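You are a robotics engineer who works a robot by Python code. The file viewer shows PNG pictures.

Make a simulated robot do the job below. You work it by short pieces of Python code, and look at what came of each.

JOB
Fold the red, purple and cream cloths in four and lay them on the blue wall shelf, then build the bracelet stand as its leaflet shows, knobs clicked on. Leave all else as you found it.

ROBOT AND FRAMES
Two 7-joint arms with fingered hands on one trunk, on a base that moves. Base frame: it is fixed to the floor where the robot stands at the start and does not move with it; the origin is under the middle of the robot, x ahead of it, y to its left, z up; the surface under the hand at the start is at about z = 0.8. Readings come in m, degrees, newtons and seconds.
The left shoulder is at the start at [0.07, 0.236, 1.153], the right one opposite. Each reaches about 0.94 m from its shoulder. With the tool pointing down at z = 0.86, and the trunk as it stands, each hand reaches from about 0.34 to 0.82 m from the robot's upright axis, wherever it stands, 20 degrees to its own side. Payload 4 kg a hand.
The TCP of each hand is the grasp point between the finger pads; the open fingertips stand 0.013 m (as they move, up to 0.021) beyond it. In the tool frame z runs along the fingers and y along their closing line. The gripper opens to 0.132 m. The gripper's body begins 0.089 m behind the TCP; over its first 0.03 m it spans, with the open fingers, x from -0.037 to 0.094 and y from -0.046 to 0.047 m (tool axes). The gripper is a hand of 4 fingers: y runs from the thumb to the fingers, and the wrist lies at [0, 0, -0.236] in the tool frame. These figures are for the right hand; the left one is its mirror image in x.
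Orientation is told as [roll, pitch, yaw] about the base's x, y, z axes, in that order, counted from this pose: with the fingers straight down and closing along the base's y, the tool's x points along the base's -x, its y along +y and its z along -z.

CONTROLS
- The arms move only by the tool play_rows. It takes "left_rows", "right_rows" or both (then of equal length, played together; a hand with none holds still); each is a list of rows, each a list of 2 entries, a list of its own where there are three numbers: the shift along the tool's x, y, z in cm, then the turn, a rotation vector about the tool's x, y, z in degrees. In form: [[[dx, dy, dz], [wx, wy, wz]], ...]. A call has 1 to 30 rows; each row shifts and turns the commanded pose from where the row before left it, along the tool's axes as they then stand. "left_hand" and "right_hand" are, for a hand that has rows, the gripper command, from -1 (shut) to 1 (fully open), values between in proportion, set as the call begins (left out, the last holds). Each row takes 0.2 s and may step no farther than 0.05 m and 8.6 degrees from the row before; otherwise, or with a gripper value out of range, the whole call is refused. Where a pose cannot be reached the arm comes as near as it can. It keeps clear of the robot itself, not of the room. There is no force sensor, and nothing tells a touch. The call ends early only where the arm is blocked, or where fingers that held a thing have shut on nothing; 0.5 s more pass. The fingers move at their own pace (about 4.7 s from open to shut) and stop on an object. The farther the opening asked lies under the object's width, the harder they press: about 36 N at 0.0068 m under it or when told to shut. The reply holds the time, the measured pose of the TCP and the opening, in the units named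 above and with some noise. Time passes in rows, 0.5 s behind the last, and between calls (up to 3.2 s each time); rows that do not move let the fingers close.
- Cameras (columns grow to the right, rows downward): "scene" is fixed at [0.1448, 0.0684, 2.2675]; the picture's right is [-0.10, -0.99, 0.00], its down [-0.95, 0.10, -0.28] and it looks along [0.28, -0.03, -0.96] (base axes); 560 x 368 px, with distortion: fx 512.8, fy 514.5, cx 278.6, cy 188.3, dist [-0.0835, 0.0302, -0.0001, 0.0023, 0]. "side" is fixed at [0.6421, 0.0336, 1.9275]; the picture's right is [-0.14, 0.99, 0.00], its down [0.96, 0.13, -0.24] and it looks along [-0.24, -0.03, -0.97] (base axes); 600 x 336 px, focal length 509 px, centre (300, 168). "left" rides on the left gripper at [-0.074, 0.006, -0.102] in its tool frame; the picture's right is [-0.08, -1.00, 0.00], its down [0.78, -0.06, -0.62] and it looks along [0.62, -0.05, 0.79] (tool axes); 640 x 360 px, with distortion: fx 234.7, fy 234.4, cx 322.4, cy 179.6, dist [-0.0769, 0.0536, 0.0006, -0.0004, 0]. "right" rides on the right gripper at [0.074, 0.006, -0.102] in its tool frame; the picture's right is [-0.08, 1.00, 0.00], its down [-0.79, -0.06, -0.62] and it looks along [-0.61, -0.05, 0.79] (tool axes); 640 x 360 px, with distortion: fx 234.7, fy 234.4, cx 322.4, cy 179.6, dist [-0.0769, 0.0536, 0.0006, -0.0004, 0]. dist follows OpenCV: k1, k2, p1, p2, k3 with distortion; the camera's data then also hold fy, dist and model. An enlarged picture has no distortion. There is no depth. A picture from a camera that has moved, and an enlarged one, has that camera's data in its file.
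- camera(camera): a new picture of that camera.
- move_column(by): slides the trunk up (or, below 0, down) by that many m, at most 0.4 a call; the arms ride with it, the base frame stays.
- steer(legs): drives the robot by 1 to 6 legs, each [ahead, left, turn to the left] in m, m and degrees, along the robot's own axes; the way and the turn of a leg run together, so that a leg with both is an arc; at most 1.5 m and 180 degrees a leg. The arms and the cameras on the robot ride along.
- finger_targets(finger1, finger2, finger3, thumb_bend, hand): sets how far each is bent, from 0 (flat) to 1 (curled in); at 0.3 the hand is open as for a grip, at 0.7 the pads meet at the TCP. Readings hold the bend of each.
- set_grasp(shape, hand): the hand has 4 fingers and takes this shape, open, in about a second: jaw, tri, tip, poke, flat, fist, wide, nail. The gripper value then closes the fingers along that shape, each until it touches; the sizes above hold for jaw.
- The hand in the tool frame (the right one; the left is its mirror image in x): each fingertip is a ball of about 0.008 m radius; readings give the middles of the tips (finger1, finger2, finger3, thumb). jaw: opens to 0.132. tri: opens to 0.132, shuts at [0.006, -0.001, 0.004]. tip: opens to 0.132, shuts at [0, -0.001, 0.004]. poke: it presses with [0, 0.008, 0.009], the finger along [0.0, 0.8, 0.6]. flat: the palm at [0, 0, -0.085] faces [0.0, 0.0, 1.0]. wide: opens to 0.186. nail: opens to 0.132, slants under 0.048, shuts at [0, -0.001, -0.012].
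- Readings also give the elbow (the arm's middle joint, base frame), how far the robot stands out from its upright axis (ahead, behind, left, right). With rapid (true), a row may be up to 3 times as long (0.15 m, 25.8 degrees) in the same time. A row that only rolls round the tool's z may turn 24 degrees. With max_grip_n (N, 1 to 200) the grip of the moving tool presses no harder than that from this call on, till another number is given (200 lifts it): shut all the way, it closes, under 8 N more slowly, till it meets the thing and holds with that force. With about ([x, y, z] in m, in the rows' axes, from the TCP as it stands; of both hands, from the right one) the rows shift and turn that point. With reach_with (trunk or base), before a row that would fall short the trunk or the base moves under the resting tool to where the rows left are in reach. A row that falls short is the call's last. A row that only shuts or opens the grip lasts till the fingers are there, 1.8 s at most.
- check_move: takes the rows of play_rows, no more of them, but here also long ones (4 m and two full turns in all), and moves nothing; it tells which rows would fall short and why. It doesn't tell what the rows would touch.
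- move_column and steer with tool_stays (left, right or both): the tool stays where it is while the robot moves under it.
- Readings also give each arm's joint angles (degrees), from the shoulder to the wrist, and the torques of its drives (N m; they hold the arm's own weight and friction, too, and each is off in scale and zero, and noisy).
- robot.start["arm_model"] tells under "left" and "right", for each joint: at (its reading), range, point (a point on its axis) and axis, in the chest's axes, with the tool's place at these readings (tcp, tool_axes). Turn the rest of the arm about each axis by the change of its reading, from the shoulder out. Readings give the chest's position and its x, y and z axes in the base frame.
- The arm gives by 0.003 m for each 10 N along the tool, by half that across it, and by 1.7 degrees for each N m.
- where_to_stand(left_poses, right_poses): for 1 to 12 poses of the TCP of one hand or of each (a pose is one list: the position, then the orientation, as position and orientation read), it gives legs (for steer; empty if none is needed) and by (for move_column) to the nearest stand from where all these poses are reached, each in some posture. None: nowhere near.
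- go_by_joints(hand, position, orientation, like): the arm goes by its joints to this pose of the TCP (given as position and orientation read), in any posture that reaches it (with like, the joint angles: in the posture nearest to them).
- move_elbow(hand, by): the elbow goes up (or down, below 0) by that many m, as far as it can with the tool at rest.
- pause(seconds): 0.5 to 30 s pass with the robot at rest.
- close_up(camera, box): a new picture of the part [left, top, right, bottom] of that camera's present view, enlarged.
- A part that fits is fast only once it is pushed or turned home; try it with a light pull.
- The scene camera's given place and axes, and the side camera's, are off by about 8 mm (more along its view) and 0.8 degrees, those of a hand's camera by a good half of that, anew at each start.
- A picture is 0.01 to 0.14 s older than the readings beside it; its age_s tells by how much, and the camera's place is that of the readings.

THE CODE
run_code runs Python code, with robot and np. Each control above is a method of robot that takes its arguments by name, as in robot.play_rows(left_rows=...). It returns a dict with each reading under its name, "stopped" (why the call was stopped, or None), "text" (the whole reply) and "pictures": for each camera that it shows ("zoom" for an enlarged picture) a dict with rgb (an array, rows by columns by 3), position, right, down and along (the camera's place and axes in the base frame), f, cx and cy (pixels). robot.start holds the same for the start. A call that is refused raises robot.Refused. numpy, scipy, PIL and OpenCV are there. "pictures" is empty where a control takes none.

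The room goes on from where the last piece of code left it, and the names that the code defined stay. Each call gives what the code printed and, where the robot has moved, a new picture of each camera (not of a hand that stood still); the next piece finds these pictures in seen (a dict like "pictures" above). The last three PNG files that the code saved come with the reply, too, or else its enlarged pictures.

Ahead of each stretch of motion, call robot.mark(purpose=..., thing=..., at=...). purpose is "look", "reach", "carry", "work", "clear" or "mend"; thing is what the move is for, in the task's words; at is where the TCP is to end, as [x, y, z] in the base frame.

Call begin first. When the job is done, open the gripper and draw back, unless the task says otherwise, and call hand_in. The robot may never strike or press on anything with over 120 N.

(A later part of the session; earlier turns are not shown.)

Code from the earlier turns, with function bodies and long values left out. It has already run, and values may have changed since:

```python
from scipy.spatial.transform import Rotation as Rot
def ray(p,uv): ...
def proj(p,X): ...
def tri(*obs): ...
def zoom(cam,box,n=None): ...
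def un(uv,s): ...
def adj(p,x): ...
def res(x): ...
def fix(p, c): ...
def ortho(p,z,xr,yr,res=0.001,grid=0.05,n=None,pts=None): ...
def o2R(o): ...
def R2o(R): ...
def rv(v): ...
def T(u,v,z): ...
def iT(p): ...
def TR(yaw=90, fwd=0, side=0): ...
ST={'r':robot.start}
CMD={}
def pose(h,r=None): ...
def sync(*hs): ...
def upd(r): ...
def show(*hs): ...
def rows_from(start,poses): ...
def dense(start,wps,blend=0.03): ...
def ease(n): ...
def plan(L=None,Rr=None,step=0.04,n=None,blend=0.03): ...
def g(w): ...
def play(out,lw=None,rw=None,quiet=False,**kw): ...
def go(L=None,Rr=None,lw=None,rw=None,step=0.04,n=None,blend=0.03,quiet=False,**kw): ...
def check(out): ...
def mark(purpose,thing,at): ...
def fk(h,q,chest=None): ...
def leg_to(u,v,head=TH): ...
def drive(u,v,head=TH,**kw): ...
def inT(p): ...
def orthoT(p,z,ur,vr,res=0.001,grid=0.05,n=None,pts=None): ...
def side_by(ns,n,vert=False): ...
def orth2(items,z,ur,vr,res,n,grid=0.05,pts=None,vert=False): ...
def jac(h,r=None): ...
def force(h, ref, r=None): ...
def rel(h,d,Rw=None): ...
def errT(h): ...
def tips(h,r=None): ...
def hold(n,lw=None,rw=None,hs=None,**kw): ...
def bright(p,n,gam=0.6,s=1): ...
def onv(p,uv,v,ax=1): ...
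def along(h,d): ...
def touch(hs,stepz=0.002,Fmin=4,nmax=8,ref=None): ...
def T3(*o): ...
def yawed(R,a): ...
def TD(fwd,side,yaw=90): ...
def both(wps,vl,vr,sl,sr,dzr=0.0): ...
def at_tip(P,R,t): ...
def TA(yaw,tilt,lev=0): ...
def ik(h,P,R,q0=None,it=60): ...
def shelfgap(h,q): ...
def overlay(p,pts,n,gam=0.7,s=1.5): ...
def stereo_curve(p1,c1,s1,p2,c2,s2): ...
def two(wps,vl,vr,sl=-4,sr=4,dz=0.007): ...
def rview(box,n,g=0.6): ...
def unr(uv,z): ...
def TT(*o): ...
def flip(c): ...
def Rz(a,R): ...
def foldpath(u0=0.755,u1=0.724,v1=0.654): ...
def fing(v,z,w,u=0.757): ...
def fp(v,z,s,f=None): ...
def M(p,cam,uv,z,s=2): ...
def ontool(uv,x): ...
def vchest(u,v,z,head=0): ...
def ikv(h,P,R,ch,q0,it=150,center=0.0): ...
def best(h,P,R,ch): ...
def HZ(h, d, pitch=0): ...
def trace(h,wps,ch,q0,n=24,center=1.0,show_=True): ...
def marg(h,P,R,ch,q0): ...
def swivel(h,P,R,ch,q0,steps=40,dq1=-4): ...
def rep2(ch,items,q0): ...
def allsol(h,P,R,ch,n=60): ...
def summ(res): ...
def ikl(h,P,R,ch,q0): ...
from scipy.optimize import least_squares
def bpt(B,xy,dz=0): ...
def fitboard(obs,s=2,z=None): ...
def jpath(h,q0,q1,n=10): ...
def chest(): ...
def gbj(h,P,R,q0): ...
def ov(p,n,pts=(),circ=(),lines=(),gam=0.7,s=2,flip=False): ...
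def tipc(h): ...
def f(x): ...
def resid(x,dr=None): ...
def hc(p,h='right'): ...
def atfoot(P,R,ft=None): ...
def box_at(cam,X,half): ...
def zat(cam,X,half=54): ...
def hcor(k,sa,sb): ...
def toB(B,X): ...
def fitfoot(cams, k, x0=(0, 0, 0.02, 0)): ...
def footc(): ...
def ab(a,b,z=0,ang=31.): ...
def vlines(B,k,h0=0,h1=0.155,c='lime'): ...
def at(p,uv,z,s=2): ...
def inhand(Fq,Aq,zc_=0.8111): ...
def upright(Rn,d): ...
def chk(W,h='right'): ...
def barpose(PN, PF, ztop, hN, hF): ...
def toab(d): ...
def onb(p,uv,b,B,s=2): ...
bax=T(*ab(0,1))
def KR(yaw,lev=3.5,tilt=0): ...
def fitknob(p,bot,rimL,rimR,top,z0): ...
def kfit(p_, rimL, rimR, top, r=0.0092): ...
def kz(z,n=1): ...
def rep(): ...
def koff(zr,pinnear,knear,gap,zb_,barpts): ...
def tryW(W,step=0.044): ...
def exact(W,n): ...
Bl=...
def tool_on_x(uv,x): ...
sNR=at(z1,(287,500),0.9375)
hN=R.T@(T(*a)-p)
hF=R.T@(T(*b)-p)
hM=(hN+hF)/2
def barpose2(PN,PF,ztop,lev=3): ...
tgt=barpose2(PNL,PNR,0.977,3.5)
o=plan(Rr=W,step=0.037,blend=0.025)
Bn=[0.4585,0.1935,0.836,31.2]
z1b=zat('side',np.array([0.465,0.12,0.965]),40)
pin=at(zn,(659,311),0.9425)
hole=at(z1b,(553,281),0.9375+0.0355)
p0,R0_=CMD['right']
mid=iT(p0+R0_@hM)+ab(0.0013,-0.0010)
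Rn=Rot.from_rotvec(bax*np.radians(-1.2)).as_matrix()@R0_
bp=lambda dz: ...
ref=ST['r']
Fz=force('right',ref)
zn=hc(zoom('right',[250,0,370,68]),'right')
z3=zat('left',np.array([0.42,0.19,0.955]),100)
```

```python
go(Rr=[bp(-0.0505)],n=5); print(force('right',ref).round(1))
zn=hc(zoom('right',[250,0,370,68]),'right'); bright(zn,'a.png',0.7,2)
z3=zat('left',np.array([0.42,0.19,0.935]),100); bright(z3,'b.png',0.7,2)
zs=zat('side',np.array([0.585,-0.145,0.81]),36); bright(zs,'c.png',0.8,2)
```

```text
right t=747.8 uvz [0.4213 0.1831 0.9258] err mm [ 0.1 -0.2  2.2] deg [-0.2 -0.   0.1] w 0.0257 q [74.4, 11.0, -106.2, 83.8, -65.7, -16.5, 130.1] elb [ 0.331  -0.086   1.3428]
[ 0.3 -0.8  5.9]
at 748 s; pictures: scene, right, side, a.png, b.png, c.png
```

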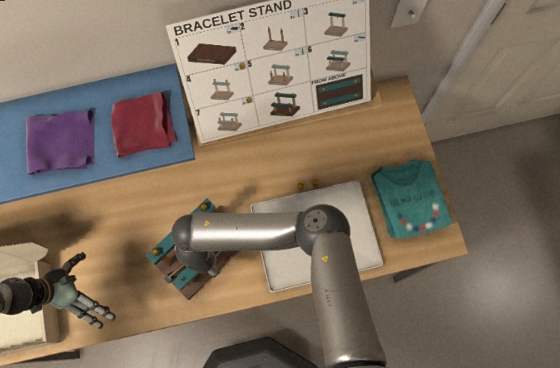

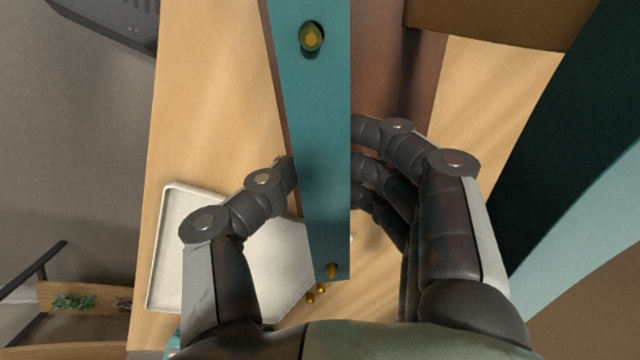

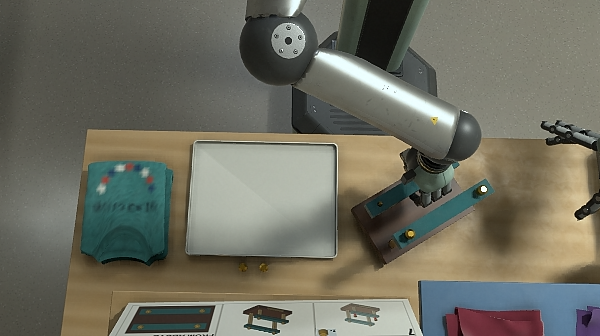

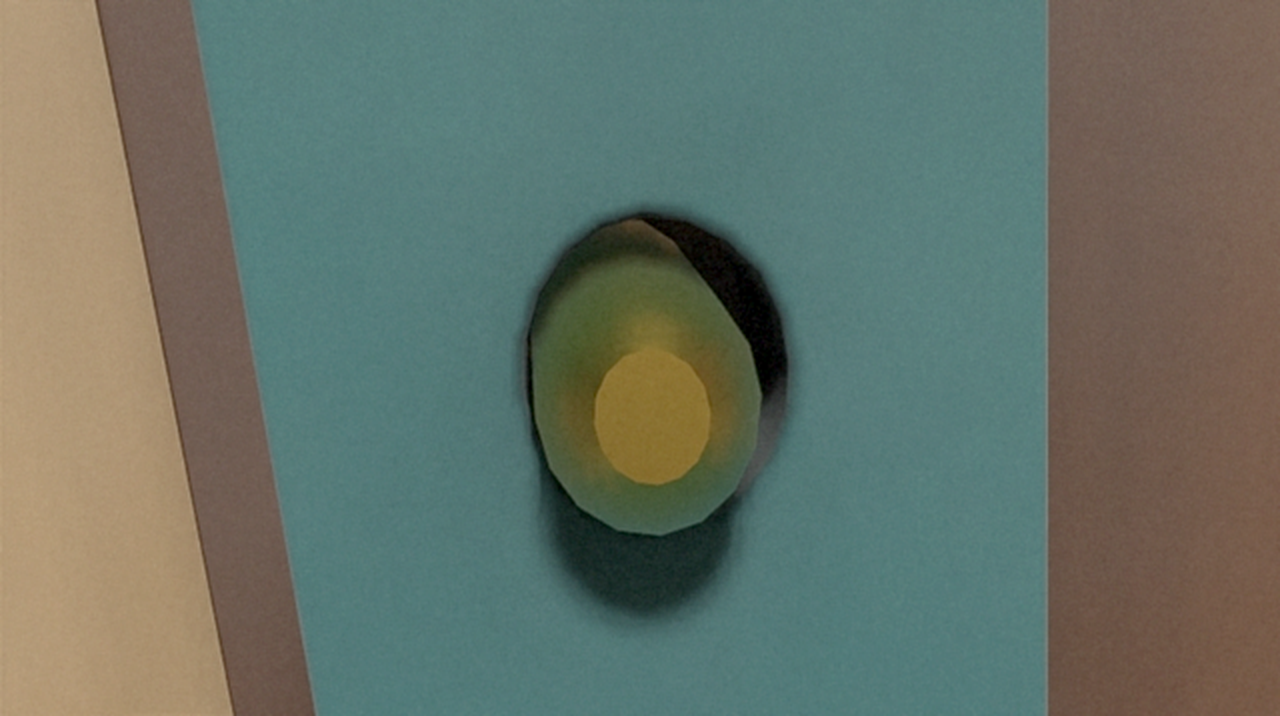

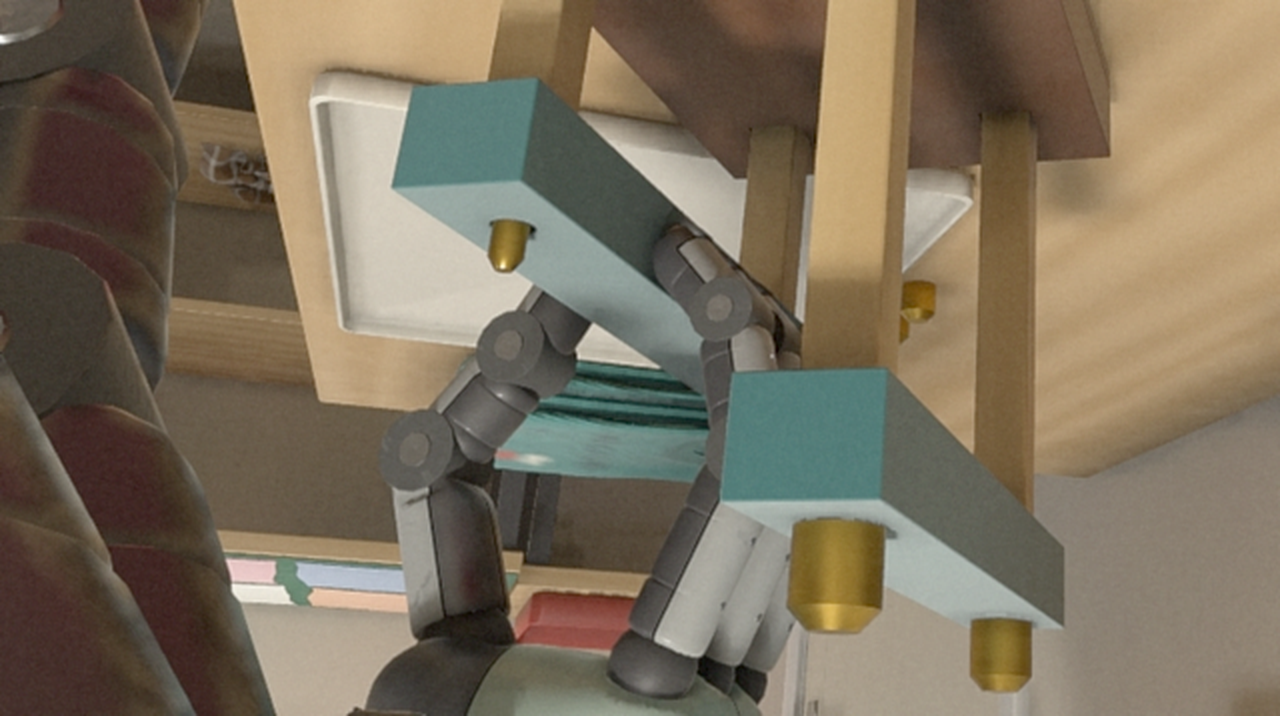

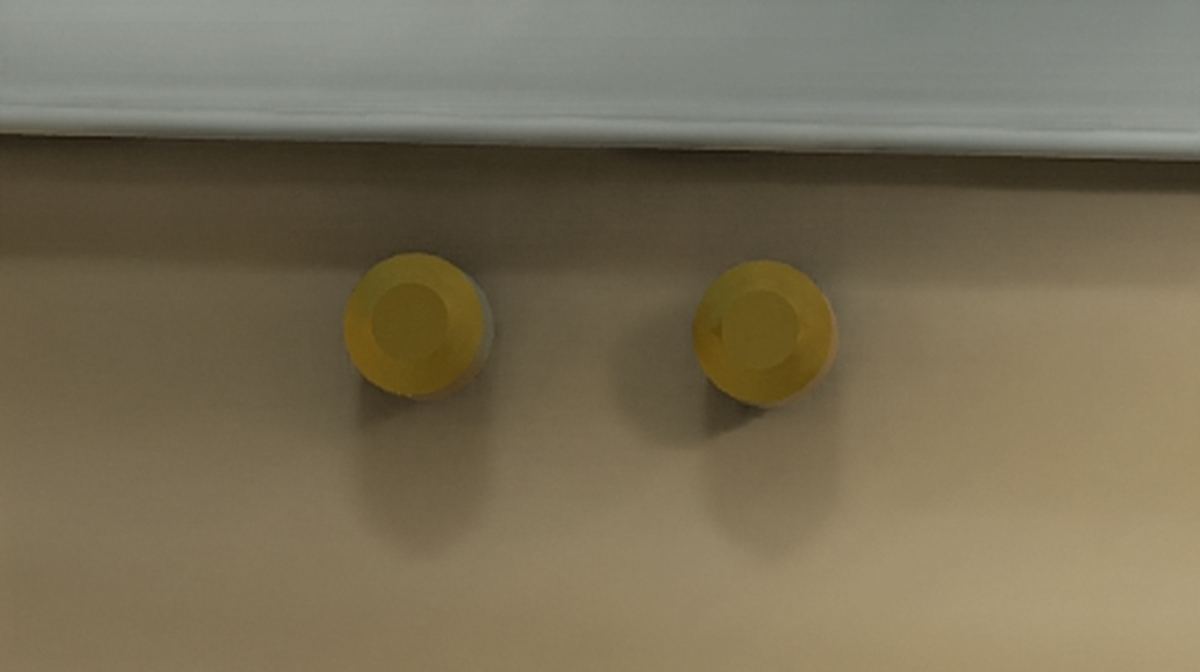

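```python
p,R=pose('right')
pinNL=at(zn,(652,416),0.9405); pinNR=iT(p+R@hF)+np.array([0,0,0.0115]); print(pinNL,iT(p+R@hN),pinNR)
kA=at(zs,(760,329),0.820); kB=at(zs,(409,322),0.820); print(kA,kB)
mark('clear','second bar',T(0.44,-0.02,0.98))
go(Rr=[rel('right',[0,0,0.002])],n=1,quiet=True)
hold(2,rw=0.038,quiet=True)
p0,R0_=CMD['right']
W=[(p0+T(*ab(-0.003,0,0.052)),R0_),(p0+T(*ab(-0.04,-0.07,0.062)),KR(-50,4)),(T(0.44,-0.02,0.98),KR(-32,4,5))]
o=plan(Rr=W,step=0.04,blend=0.02); c=check(o)
if 'every row' in str(c):
    play(o)
    r=upd(robot.set_grasp(shape='tip',hand='right'))
    z1=zat('side',np.array([0.42,0.185,0.93]),66); bright(z1,'a.png',0.8,2)
    z3=zat('left',np.array([0.42,0.19,0.935]),100); bright(z3,'b.png',0.7,2)
```

```text
[0.3837 0.2399 0.9405] [0.3841 0.2408 0.9284] [0.468  0.1032 0.9405]
[ 0.5869 -0.1208  0.82  ] [ 0.5869 -0.166   0.82  ]
every row is in reach
right fingertips at the last pose, as now bent (base frame): [[0.43, 0.067, 0.975], [0.451, 0.058, 0.978], [0.471, 0.048, 0.979], [0.427, 0.006, 0.975]]
right t=752.0 uvz [ 0.4401 -0.0211  0.9804] err mm [ 0.1 -1.1  0.4] deg [ 0.  -0.1  0. ] w 0.0381 q [85.6, 40.7, -112.1, 102.9, -62.2, -14.2, 92.1] elb [ 0.2801 -0.2538  1.4101]
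at 753 s; pictures: scene, right, side, a.png, b.png
```

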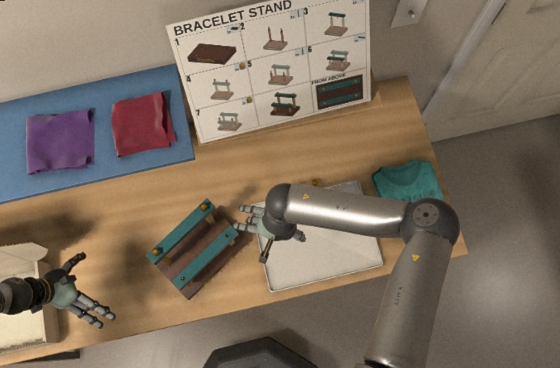

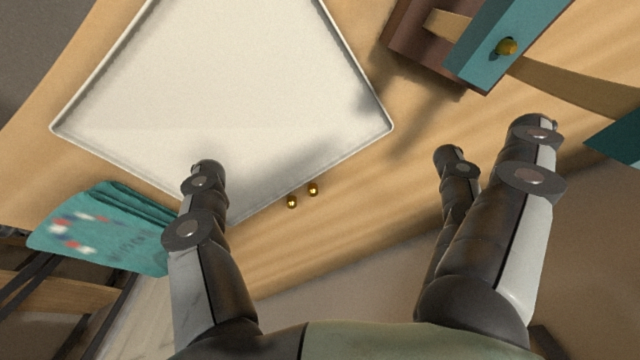

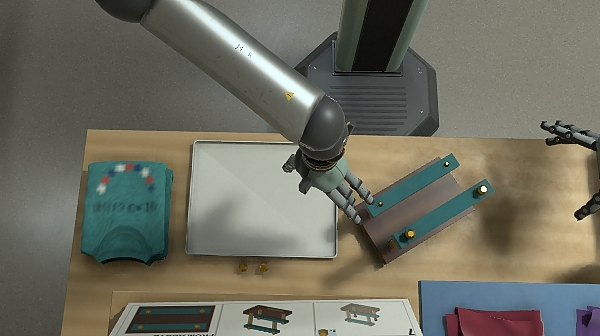

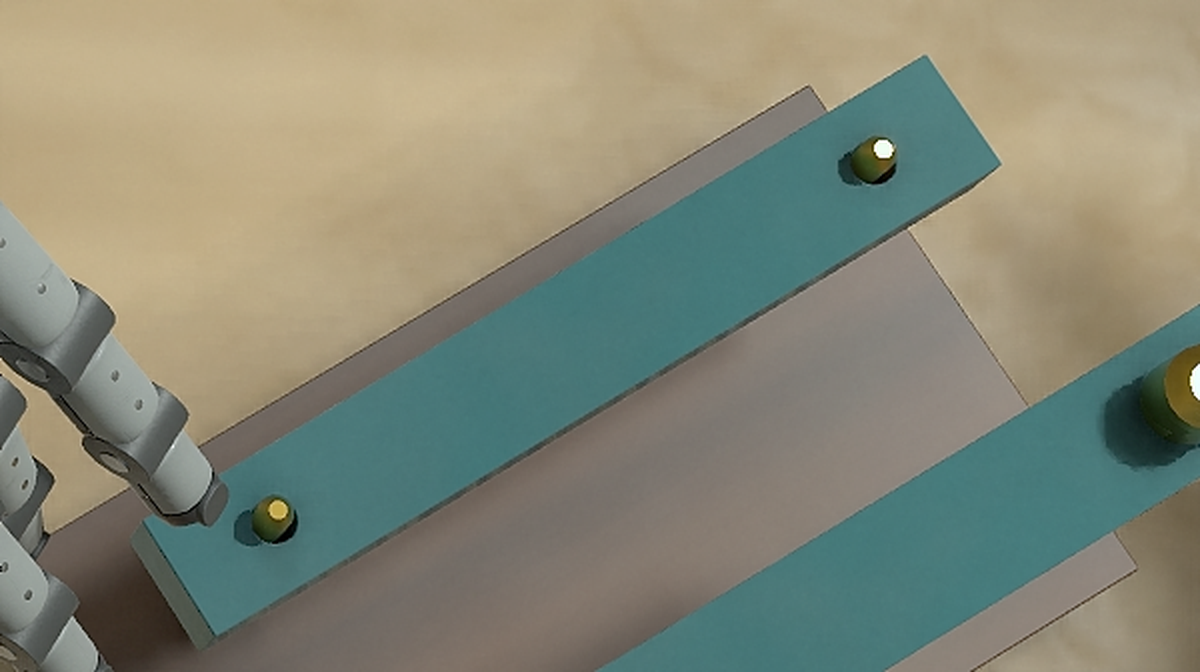

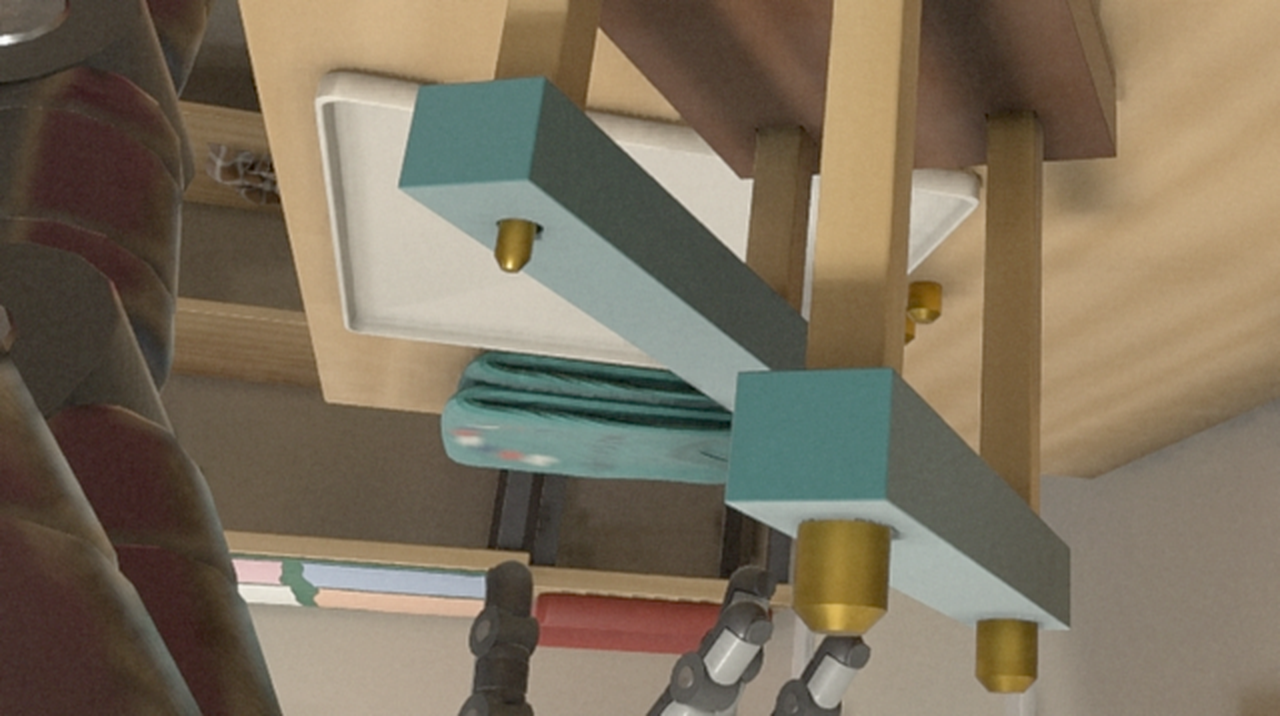

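```python
sNL=at(z1,(883,149),0.9375); sNR=at(z1,(278,510),0.9375); print(sNL,sNR)
K3=np.array([0.5850,-0.1308]); Rq=KR(-22,4,15); tp=np.array([0,-0.0012,0.0040])
P=at_tip([K3[0],K3[1],0.843],Rq,tp); print(iT(P[0]))
mark('reach','third knob',P[0])
W=[(T(0.53,-0.095,0.93),KR(-24,4,13)),(P[0]+[0,0,0.025],Rq),P]
o=plan(Rr=W,n=17,blend=0.03); c=check(o)
if 'every row' in str(c):
    play(o,rw=0.028)
    zr=zat('right',np.array([K3[0],K3[1],0.818]),70); bright(zr,'a.png',0.7,2); print(tips('right'))
```

```text
[0.3783 0.25   0.9375] [0.4626 0.1136 0.9375]
[ 0.5844 -0.1296  0.8469]
every row is in reach
right fingertips at the last pose, as now bent (base frame): [[0.596, 0.044, 0.858], [0.615, 0.012, 0.847], [0.638, 0.032, 0.87], [0.579, -0.128, 0.838]]
right t=756.8 uvz [ 0.5843 -0.1312  0.848 ] err mm [-0.1 -1.6  1.1] deg [-0.1 -0.1 -0. ] w 0.0286 q [71.5, 30.1, -118.3, 56.4, -37.6, -4.6, 54.1] elb [ 0.2928 -0.2001  1.3319]
[[ 0.5964 -0.0299  0.8577]
 [ 0.5927 -0.1102  0.8447]
 [ 0.6383 -0.0445  0.8712]
 [ 0.5763 -0.1537  0.8425]]
at 757 s; pictures: scene, right, side, a.png
```

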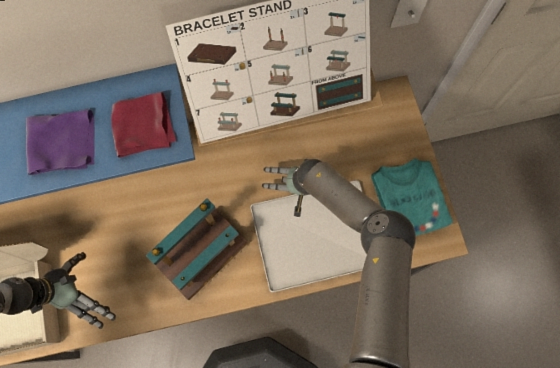

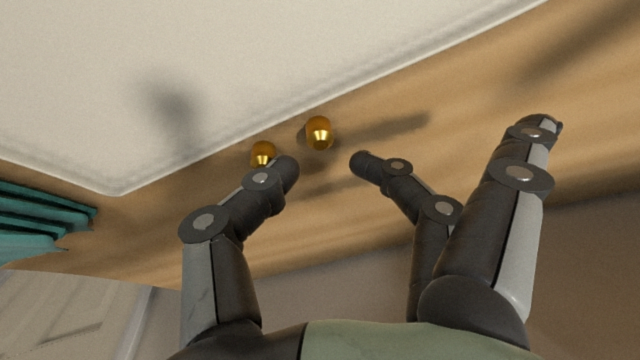

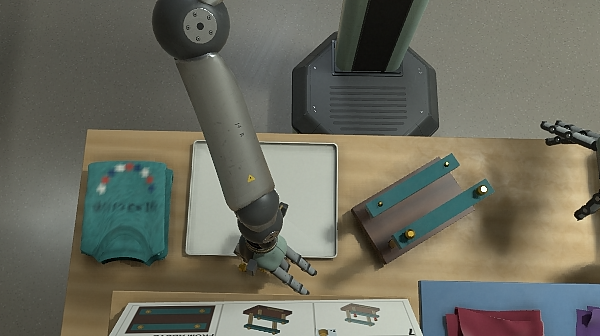

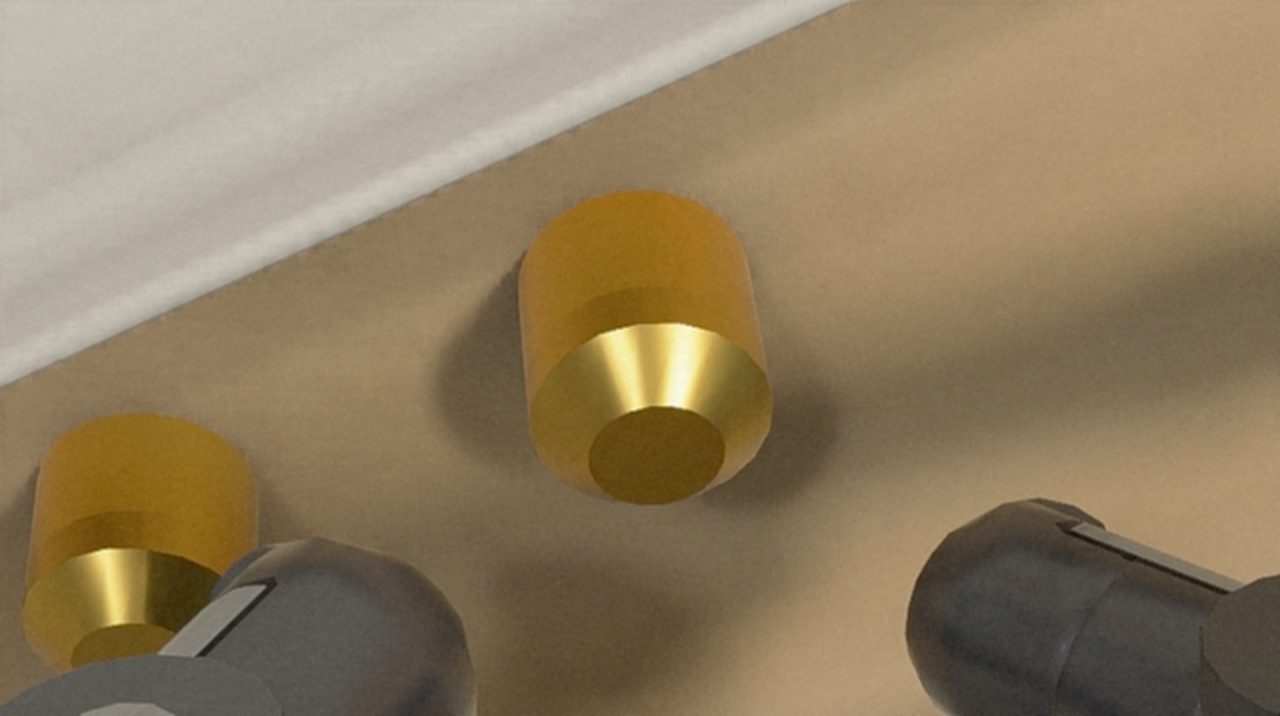

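```python
for z0 in(0.800,0.803,0.806):
    x=fitknob(zr,(640,190),(530,420),(773,409),(657,455),z0)
    print('   sep',np.linalg.norm(at(zr,(640,190),z0)-at(zr,(137,413),z0)).round(4), at(zr,(137,413),z0).round(4),at(zr,(640,190),z0).round(4))
```

```text
0.8 [ 0.5902 -0.1344  0.0093  0.0151  0.0195] [-0.   0.1  0.1 -0.  -0.3  0. ]
   sep 0.0468 [ 0.5818 -0.1769  0.8   ] [ 0.582  -0.1301  0.8   ]
0.803 [ 0.5878 -0.1335  0.0091  0.0148  0.0191] [-0.   0.1  0.1 -0.  -0.3  0. ]
   sep 0.0458 [ 0.5797 -0.1751  0.803 ] [ 0.5798 -0.1293  0.803 ]
0.806 [ 0.5855 -0.1326  0.0089  0.0144  0.0186] [ 0.   0.1  0.1 -0.  -0.3  0. ]
   sep 0.0447 [ 0.5775 -0.1732  0.806 ] [ 0.5776 -0.1285  0.806 ]
at 757 s; pictures: none, as the robot has not moved
```

```python
P=at_tip([0.5872,-0.1322,0.8174],Rq,tp)
mark('reach','third knob',P[0]); ref=ST['r']
go(Rr=[(P[0]+[0,0,0.014],Rq),P],n=3,blend=0.003); print(force('right',ref).round(1)); print(tips('right'))
hold(2,rw=0,max_grip_n=15); print(force('right',ref).round(1))
zr=zat('right',np.array([0.587,-0.1332,0.817]),70); bright(zr,'a.png',0.7,2); print(tips('right'))
```

```text
right t=757.9 uvz [ 0.5863 -0.132   0.8221] err mm [-0.3 -1.1  0.8] deg [-0.1 -0.1 -0. ] w 0.0286 q [67.9, 26.9, -118.2, 49.4, -35.4, -2.3, 52.4] elb [ 0.292  -0.1819  1.3098]
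[ 0.1  0.1 -0.7]
[[ 0.5991 -0.0307  0.8311]
 [ 0.5947 -0.1111  0.8188]
 [ 0.6404 -0.0454  0.8453]
 [ 0.5783 -0.1546  0.8166]]
right t=759.6 uvz [ 0.5864 -0.1321  0.8223] err mm [-0.2 -1.2  1. ] deg [-0.1 -0.1 -0. ] w 0.0143 q [67.9, 26.9, -118.2, 49.4, -35.4, -2.4, 52.5] elb [ 0.2928 -0.1819  1.311 ]
[-0.4  0.2  1.2]
[[ 0.5965 -0.0428  0.8235]
 [ 0.5929 -0.1204  0.8174]
 [ 0.6373 -0.0612  0.8342]
 [ 0.5816 -0.147   0.8177]]
at 760 s; pictures: scene, right, side, a.png
```

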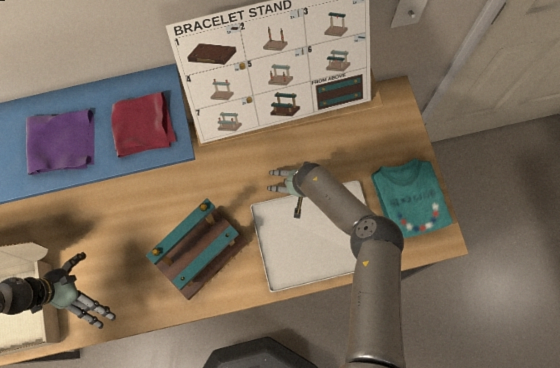

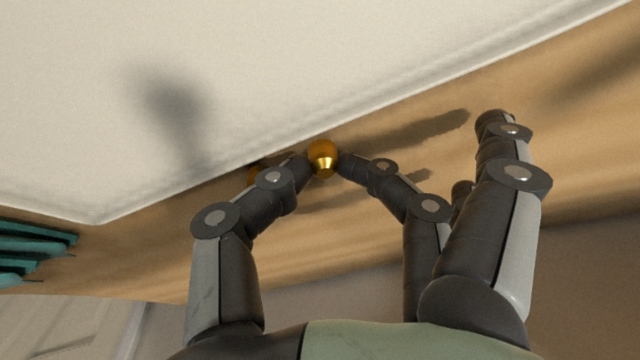

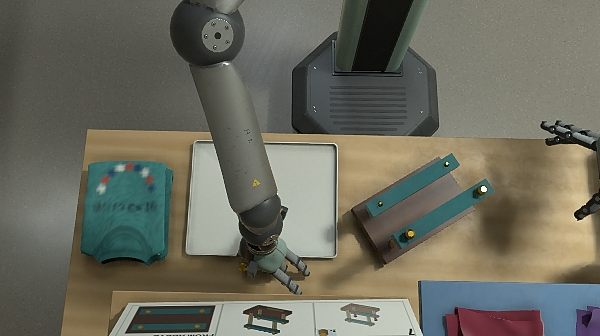

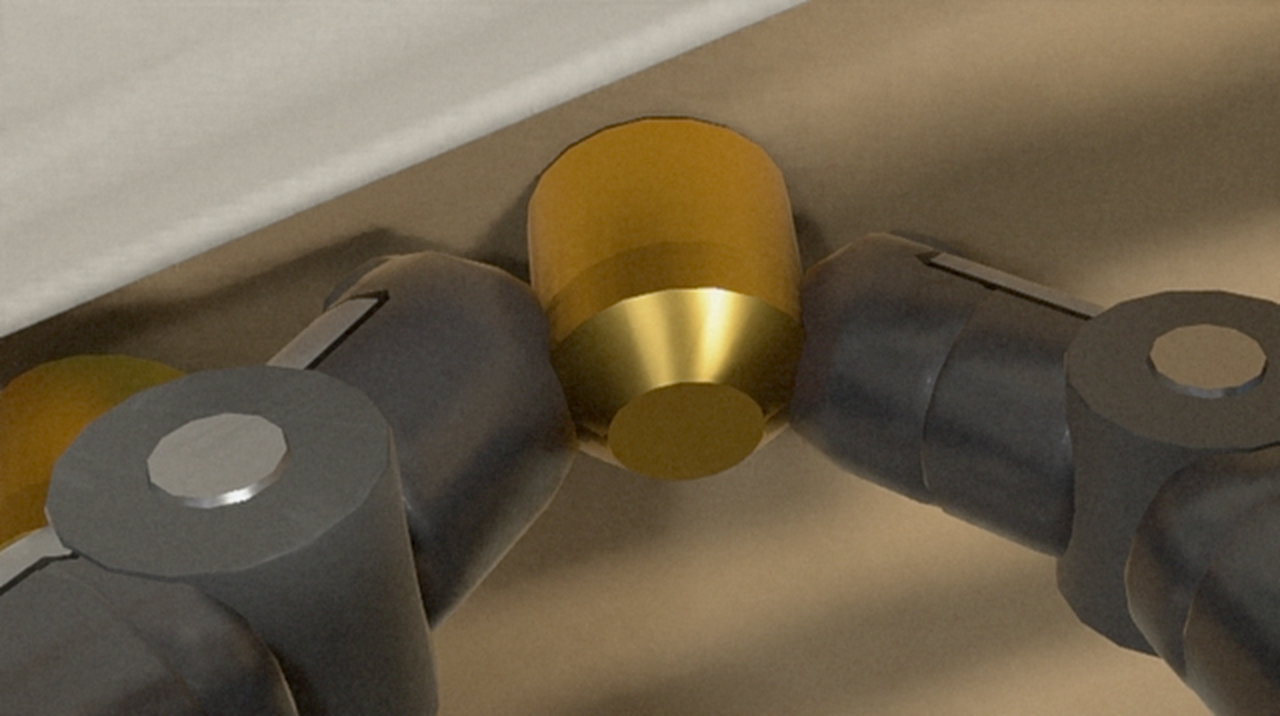

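```python
p,R=pose('right'); kb=R.T@(T(0.5871,-0.1336,0.804)-p); print(kb)
Rp=KR(45,4,15)
tgt=at_tip([pinNL[0],pinNL[1],0.9405+0.008],Rp,kb); print(iT(tgt[0]))
def knobpath(tgt,via):
    W=[(CMD['right'][0]+T(-0.004,0.002,0.05),CMD['right'][1])]+via+[(tgt[0]+T(*ab(-0.006,-0.012,0.014)),tgt[1]),tgt]
    o=plan(Rr=W,step=0.04,blend=0.025); c=check(o)
    for p_,R_ in o['right']:
        print('knob',toB(Bn,iT(p_+R_@kb)).round(3),'sp3',toB(Bn,iT(p_+R_@[-0.034,0.095,-0.01])).round(3),'sp1 low',toB(Bn,iT(p_+R_@[0.023,0.085,0.013])).round(3))
    return o,c
o,c=knobpath(tgt,[(T(0.49,-0.03,0.965),KR(10,4,15)),(T(0.40,0.12,0.985),KR(38,4,15))])
```

```text
[ 0.0036 -0.0023  0.0179]
[0.3822 0.2398 0.9668]
every row is in reach
right fingertips at the last pose, as now bent (base frame): [[0.267, 0.319, 0.968], [0.34, 0.293, 0.963], [0.295, 0.353, 0.979], [0.363, 0.275, 0.963]]
knob [-0.059 -0.344 -0.02 ] sp3 [ 0.033 -0.309  0.023] sp1 low [-0.003 -0.275 -0.014]
knob [-0.061 -0.342  0.008] sp3 [ 0.032 -0.306  0.051] sp1 low [-0.004 -0.272  0.014]
knob [-0.066 -0.319  0.033] sp3 [ 0.023 -0.275  0.076] sp1 low [-0.016 -0.244  0.039]
knob [-0.071 -0.292  0.052] sp3 [ 0.012 -0.239  0.095] sp1 low [-0.03  -0.213  0.058]
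knob [-0.077 -0.265  0.071] sp3 [ 0.    -0.203  0.114] sp1 low [-0.045 -0.182  0.076]
knob [-0.082 -0.239  0.09 ] sp3 [-0.013 -0.168  0.133] sp1 low [-0.06  -0.152  0.095]
knob [-0.087 -0.211  0.108] sp3 [-0.026 -0.133  0.151] sp1 low [-0.075 -0.123  0.113]
knob [-0.088 -0.175  0.115] sp3 [-0.036 -0.091  0.158] sp1 low [-0.085 -0.085  0.12 ]
knob [-0.088 -0.137  0.119] sp3 [-0.044 -0.048  0.162] sp1 low [-0.094 -0.048  0.124]
knob [-0.087 -0.1    0.123] sp3 [-0.054 -0.007  0.166] sp1 low [-0.103 -0.012  0.129]
knob [-0.087 -0.062  0.127] sp3 [-0.063  0.034  0.171] sp1 low [-0.112  0.023  0.133]
knob [-0.083 -0.025  0.13 ] sp3 [-0.068  0.073  0.173] sp1 low [-0.116  0.058  0.136]
knob [-0.069  0.01   0.129] sp3 [-0.058  0.108  0.172] sp1 low [-0.105  0.092  0.134]
knob [-0.055  0.045  0.127] sp3 [-0.048  0.143  0.171] sp1 low [-0.094  0.125  0.133]
knob [-0.044  0.07   0.121] sp3 [-0.04   0.168  0.164] sp1 low [-0.086  0.149  0.127]
knob [-0.04   0.078  0.112] sp3 [-0.036  0.177  0.156] sp1 low [-0.082  0.158  0.118]
at 760 s; pictures: scene, side
```

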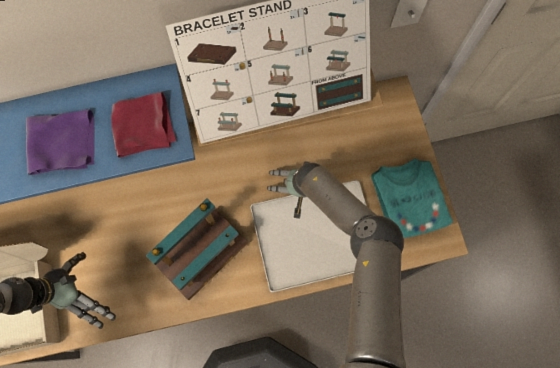

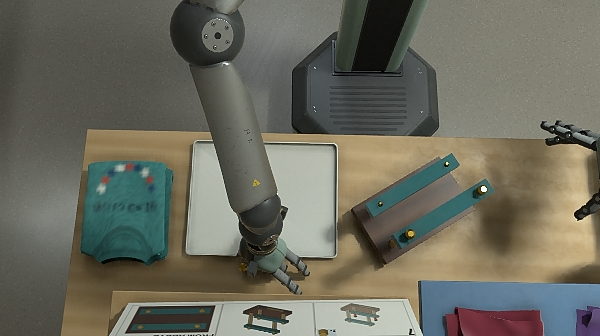

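```python
mark('carry','third knob',tgt[0])
play(o)
Xp=np.array([pinNL[0],pinNL[1],0.945])
zr=zat('right',Xp,60); bright(zr,'a.png',0.7,2)
zl=zat('left',Xp,44); bright(zl,'b.png',0.7,2)
zs=zat('side',Xp+[-0.005,0.01,0.015],24); bright(zs,'c.png',0.8,2)
```

```text
right t=763.4 uvz [0.3817 0.2393 0.9667] err mm [-0.4 -0.5 -0.1] deg [-0.1  0.2 -0.2] w 0.0143 q [85.9, 10.3, -117.9, 100.7, -48.4, -16.4, 40.7] elb [ 0.3443 -0.0835  1.404 ]
at 763 s; pictures: scene, right, side, a.png, b.png, c.png
```

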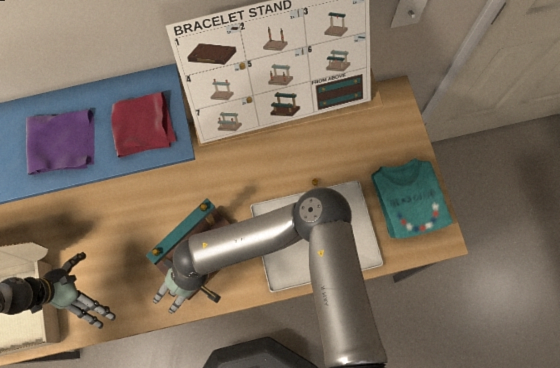

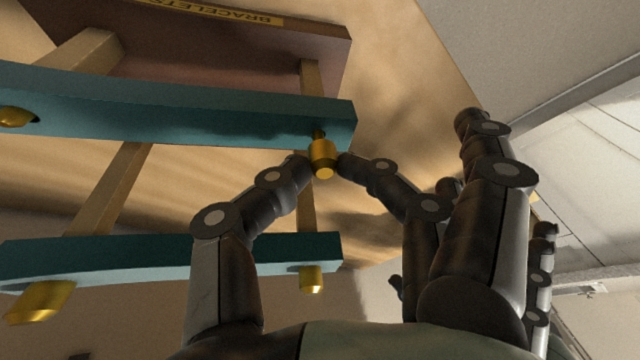

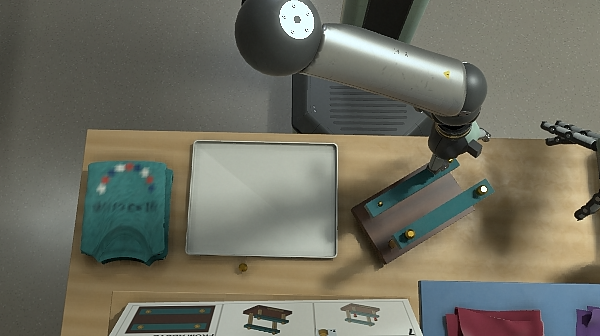

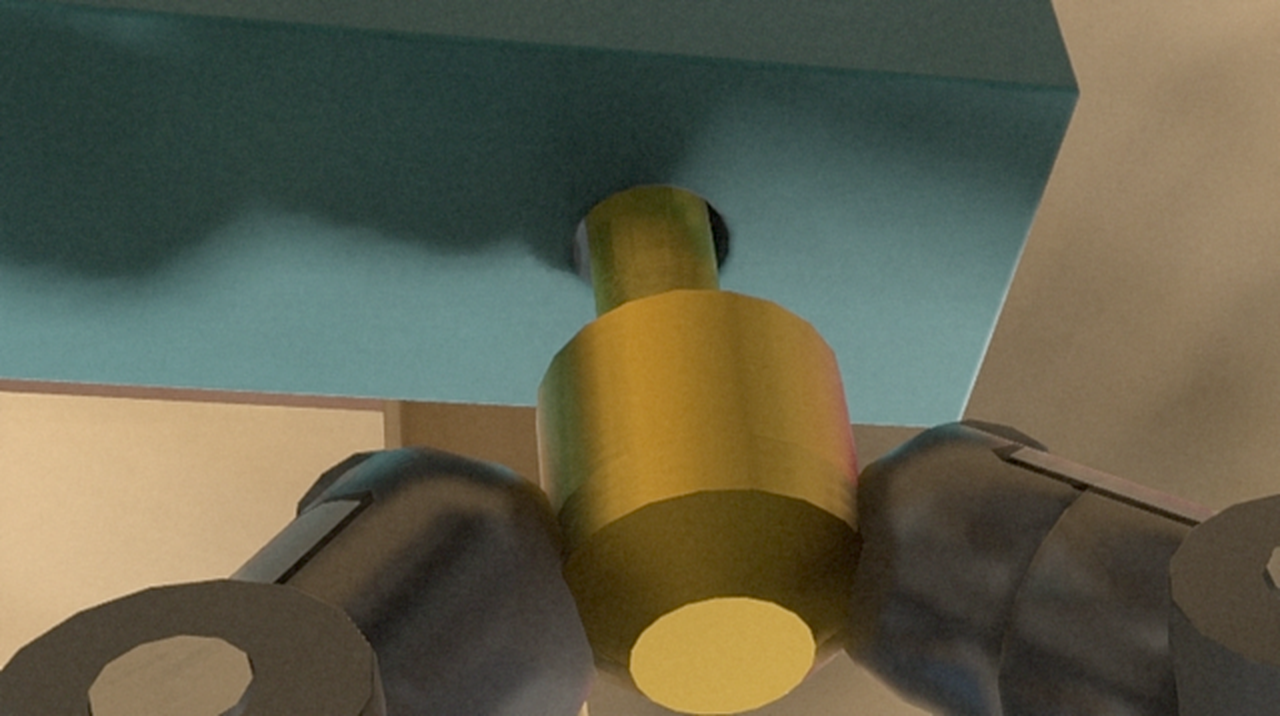

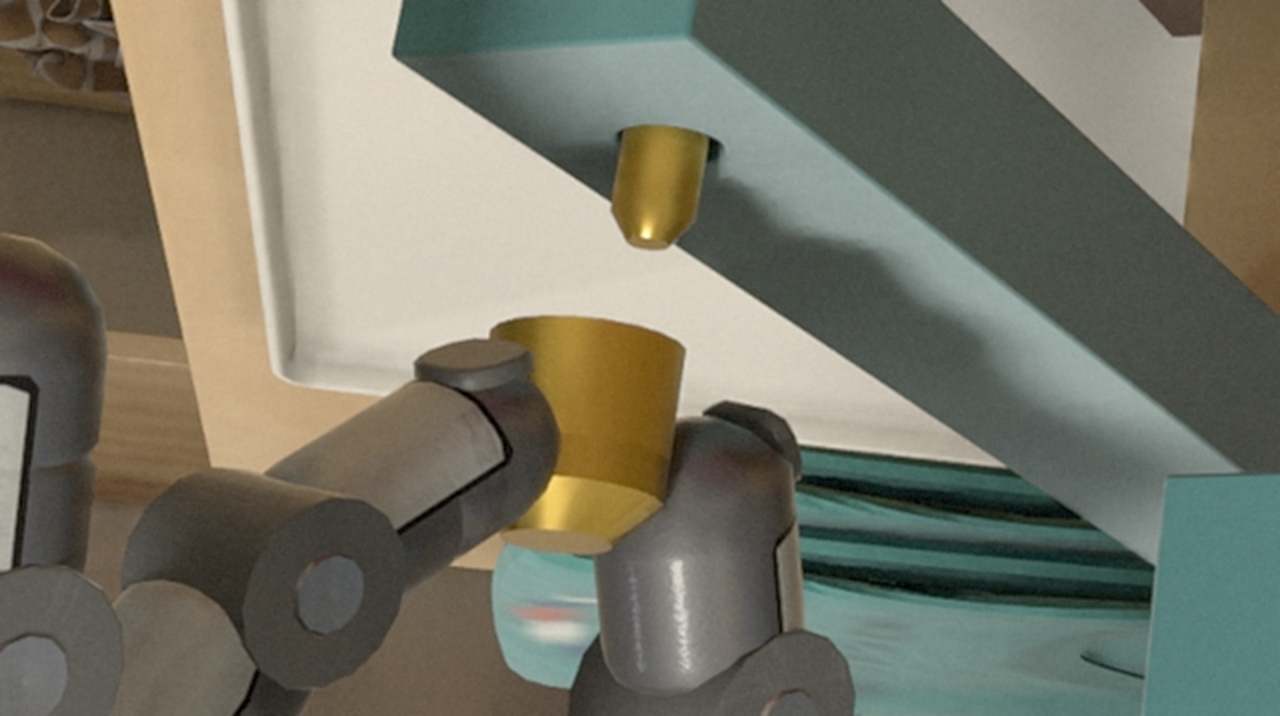

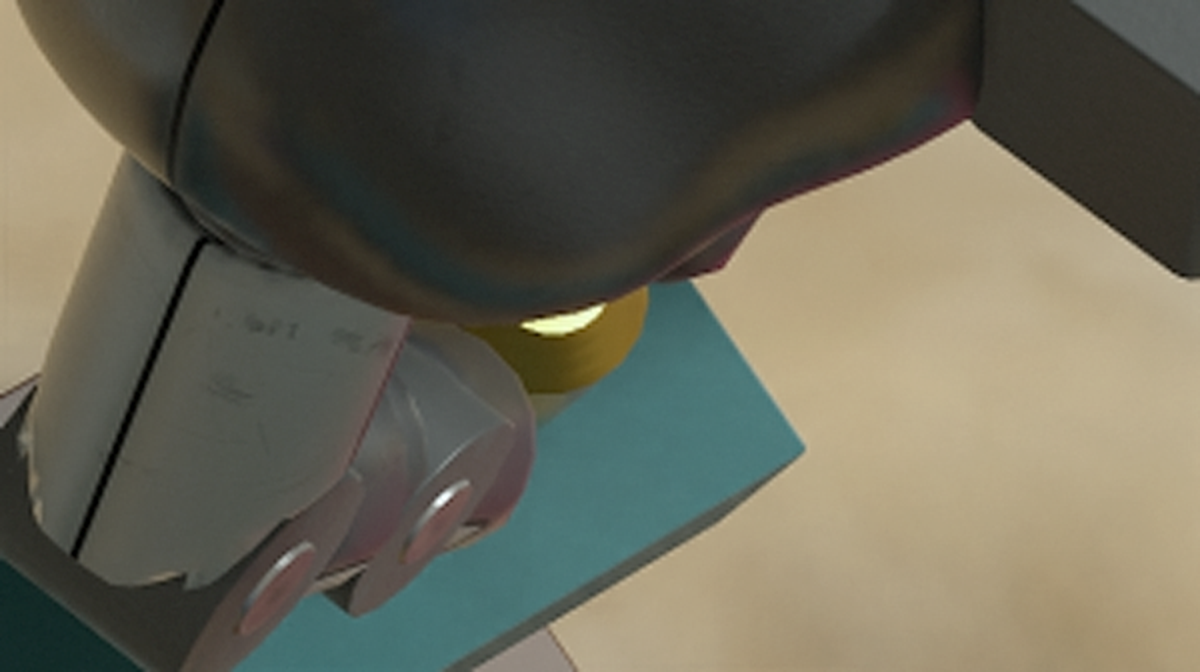

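```python
def along(p_,uv,P):
    o_,v=ray(p_,un(uv,2)); return o_+v*np.dot(T(*P)-o_,v)
def relfit(obs):
    # obs: (pic, uv of reference, reference point guess, its dz to bar top, uv of knob bottom centre)
    def f(x):
        out=[]
        for p_,uvr,Pg,dz,uvk in obs:
            Xr=along(p_,uvr,Pg); Xk=Xr+T(x[0],x[1],x[2]-dz); D=np.linalg.norm(Xk-p_['position'])
            out+=list((proj(p_,Xk)-un(uvk,2))*D/p_['f']*1000)
        return out
    r=least_squares(f,[0,0,0.02],x_scale=0.001); print('knob-pin mm',(r.x*1000).round(2),np.round(r.fun,2)); return r.x
Pb=[pinNL[0],pinNL[1],0.929]
x=relfit([(zl,(648,243),[pinNL[0],pinNL[1],0.935],0.0113,(588,341)),(zr,(648,236),Pb,0,(690,392))])
print(at(zs,(551,283),0.9375+0.008+0.019)-sNL)
```

```text
knob-pin mm [-4.39 -3.23 20.35] [-0.49 -0.42 -0.44  0.53]
[-0.0031 -0.0019  0.027 ]
at 763 s; pictures: none, as the robot has not moved
```

```python
Pk=iT(CMD['right'][0])+np.array([0.0043,0.0025,0]); z_h=Pk[2]
mark('work','third knob',T(Pk[0],Pk[1],z_h-0.0203))
kz(z_h-0.006,2); ref=ST['r']; rep()
zr=zat('right',Xp,60); bright(zr,'a.png',0.7,2)
zl=zat('left',Xp,44); bright(zl,'b.png',0.7,2)
```

```text
cmd 0.9608 meas [0.387  0.2415 0.9606] F [0. 0. 0.] w 0.0143
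at 764 s; pictures: scene, right, side, a.png, b.png
```

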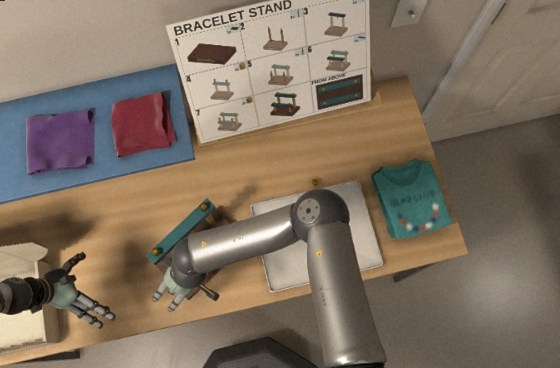

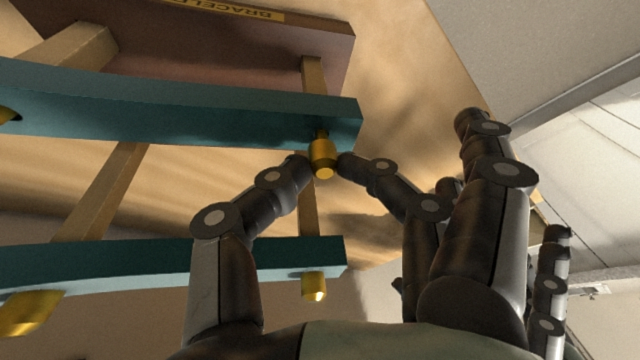

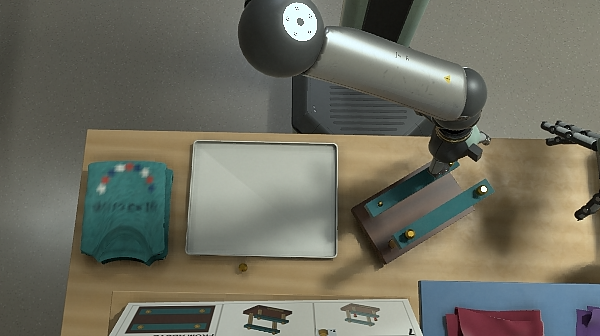

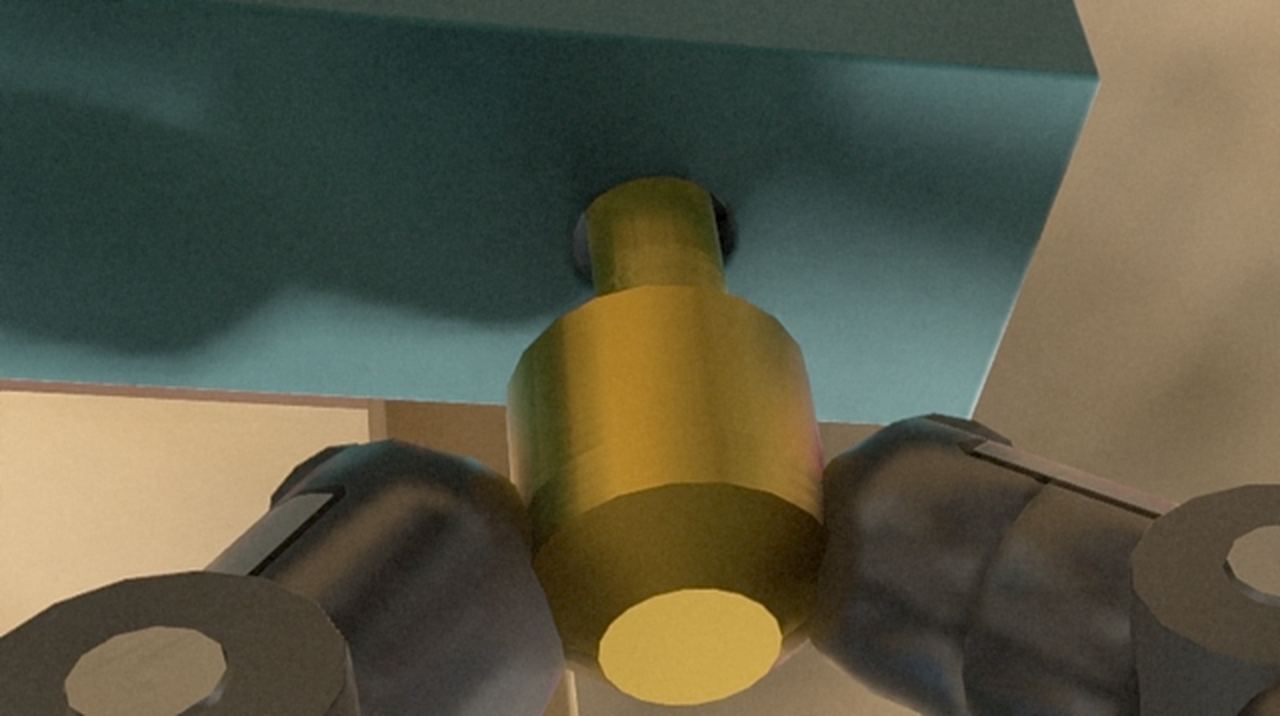

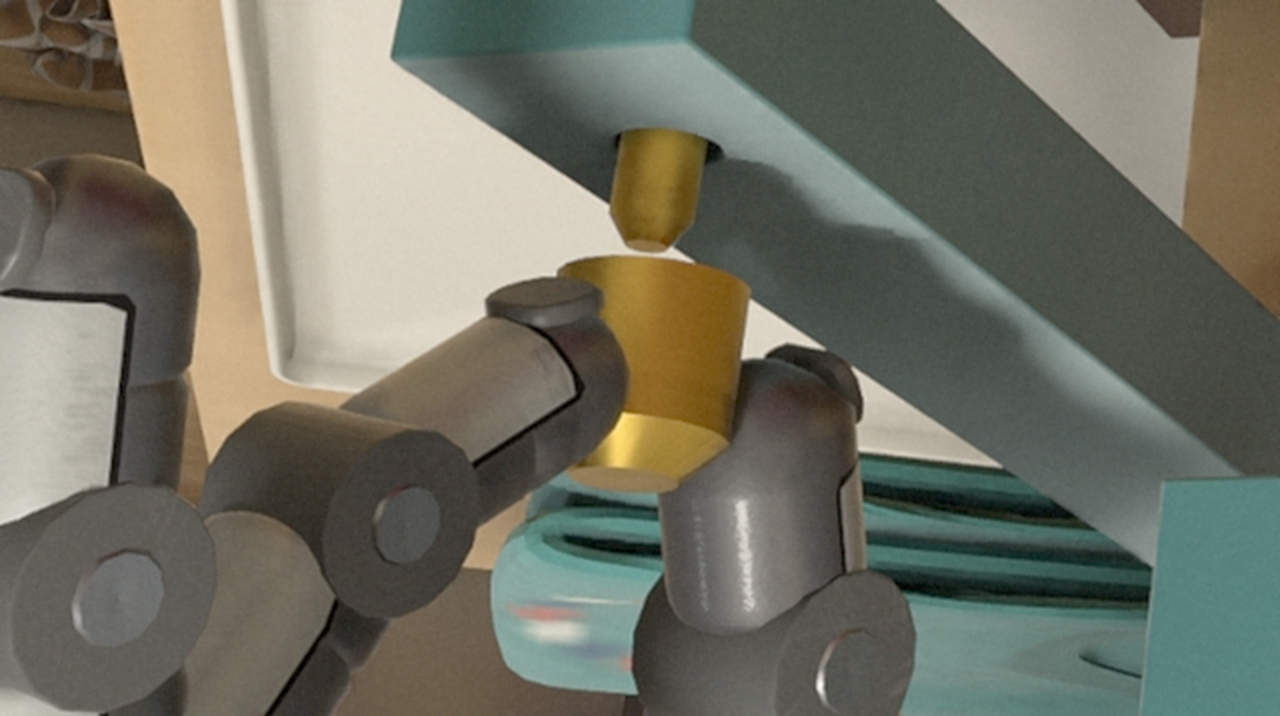

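```python
Pk=Pk+np.array([-0.0009,-0.0004,0]); Xq=Xp+[0,0,-0.010]
kz(0.9502,3); rep()
z_a=zat('left',Xq,32); bright(z_a,'a.png',0.7,2)
if force('right',ref)[2]<5:
    go(Rr=[(T(Pk[0],Pk[1],0.9320),CMD['right'][1])],n=3,quiet=True,rw=0,max_grip_n=30); rep()
    z_b=zat('left',Xq,32); bright(z_b,'b.png',0.7,2)
    zr=zat('right',Xq,60); bright(zr,'c.png',0.7,2)
```

```text
cmd 0.9502 meas [0.3858 0.2417 0.9506] F [-0.4 -0.3  1. ] w 0.0143
cmd 0.9320 meas [0.3884 0.2421 0.9431] F [ 1.8 -2.6 24.9] w 0.017
at 766 s; pictures: scene, right, side, a.png, b.png, c.png
```

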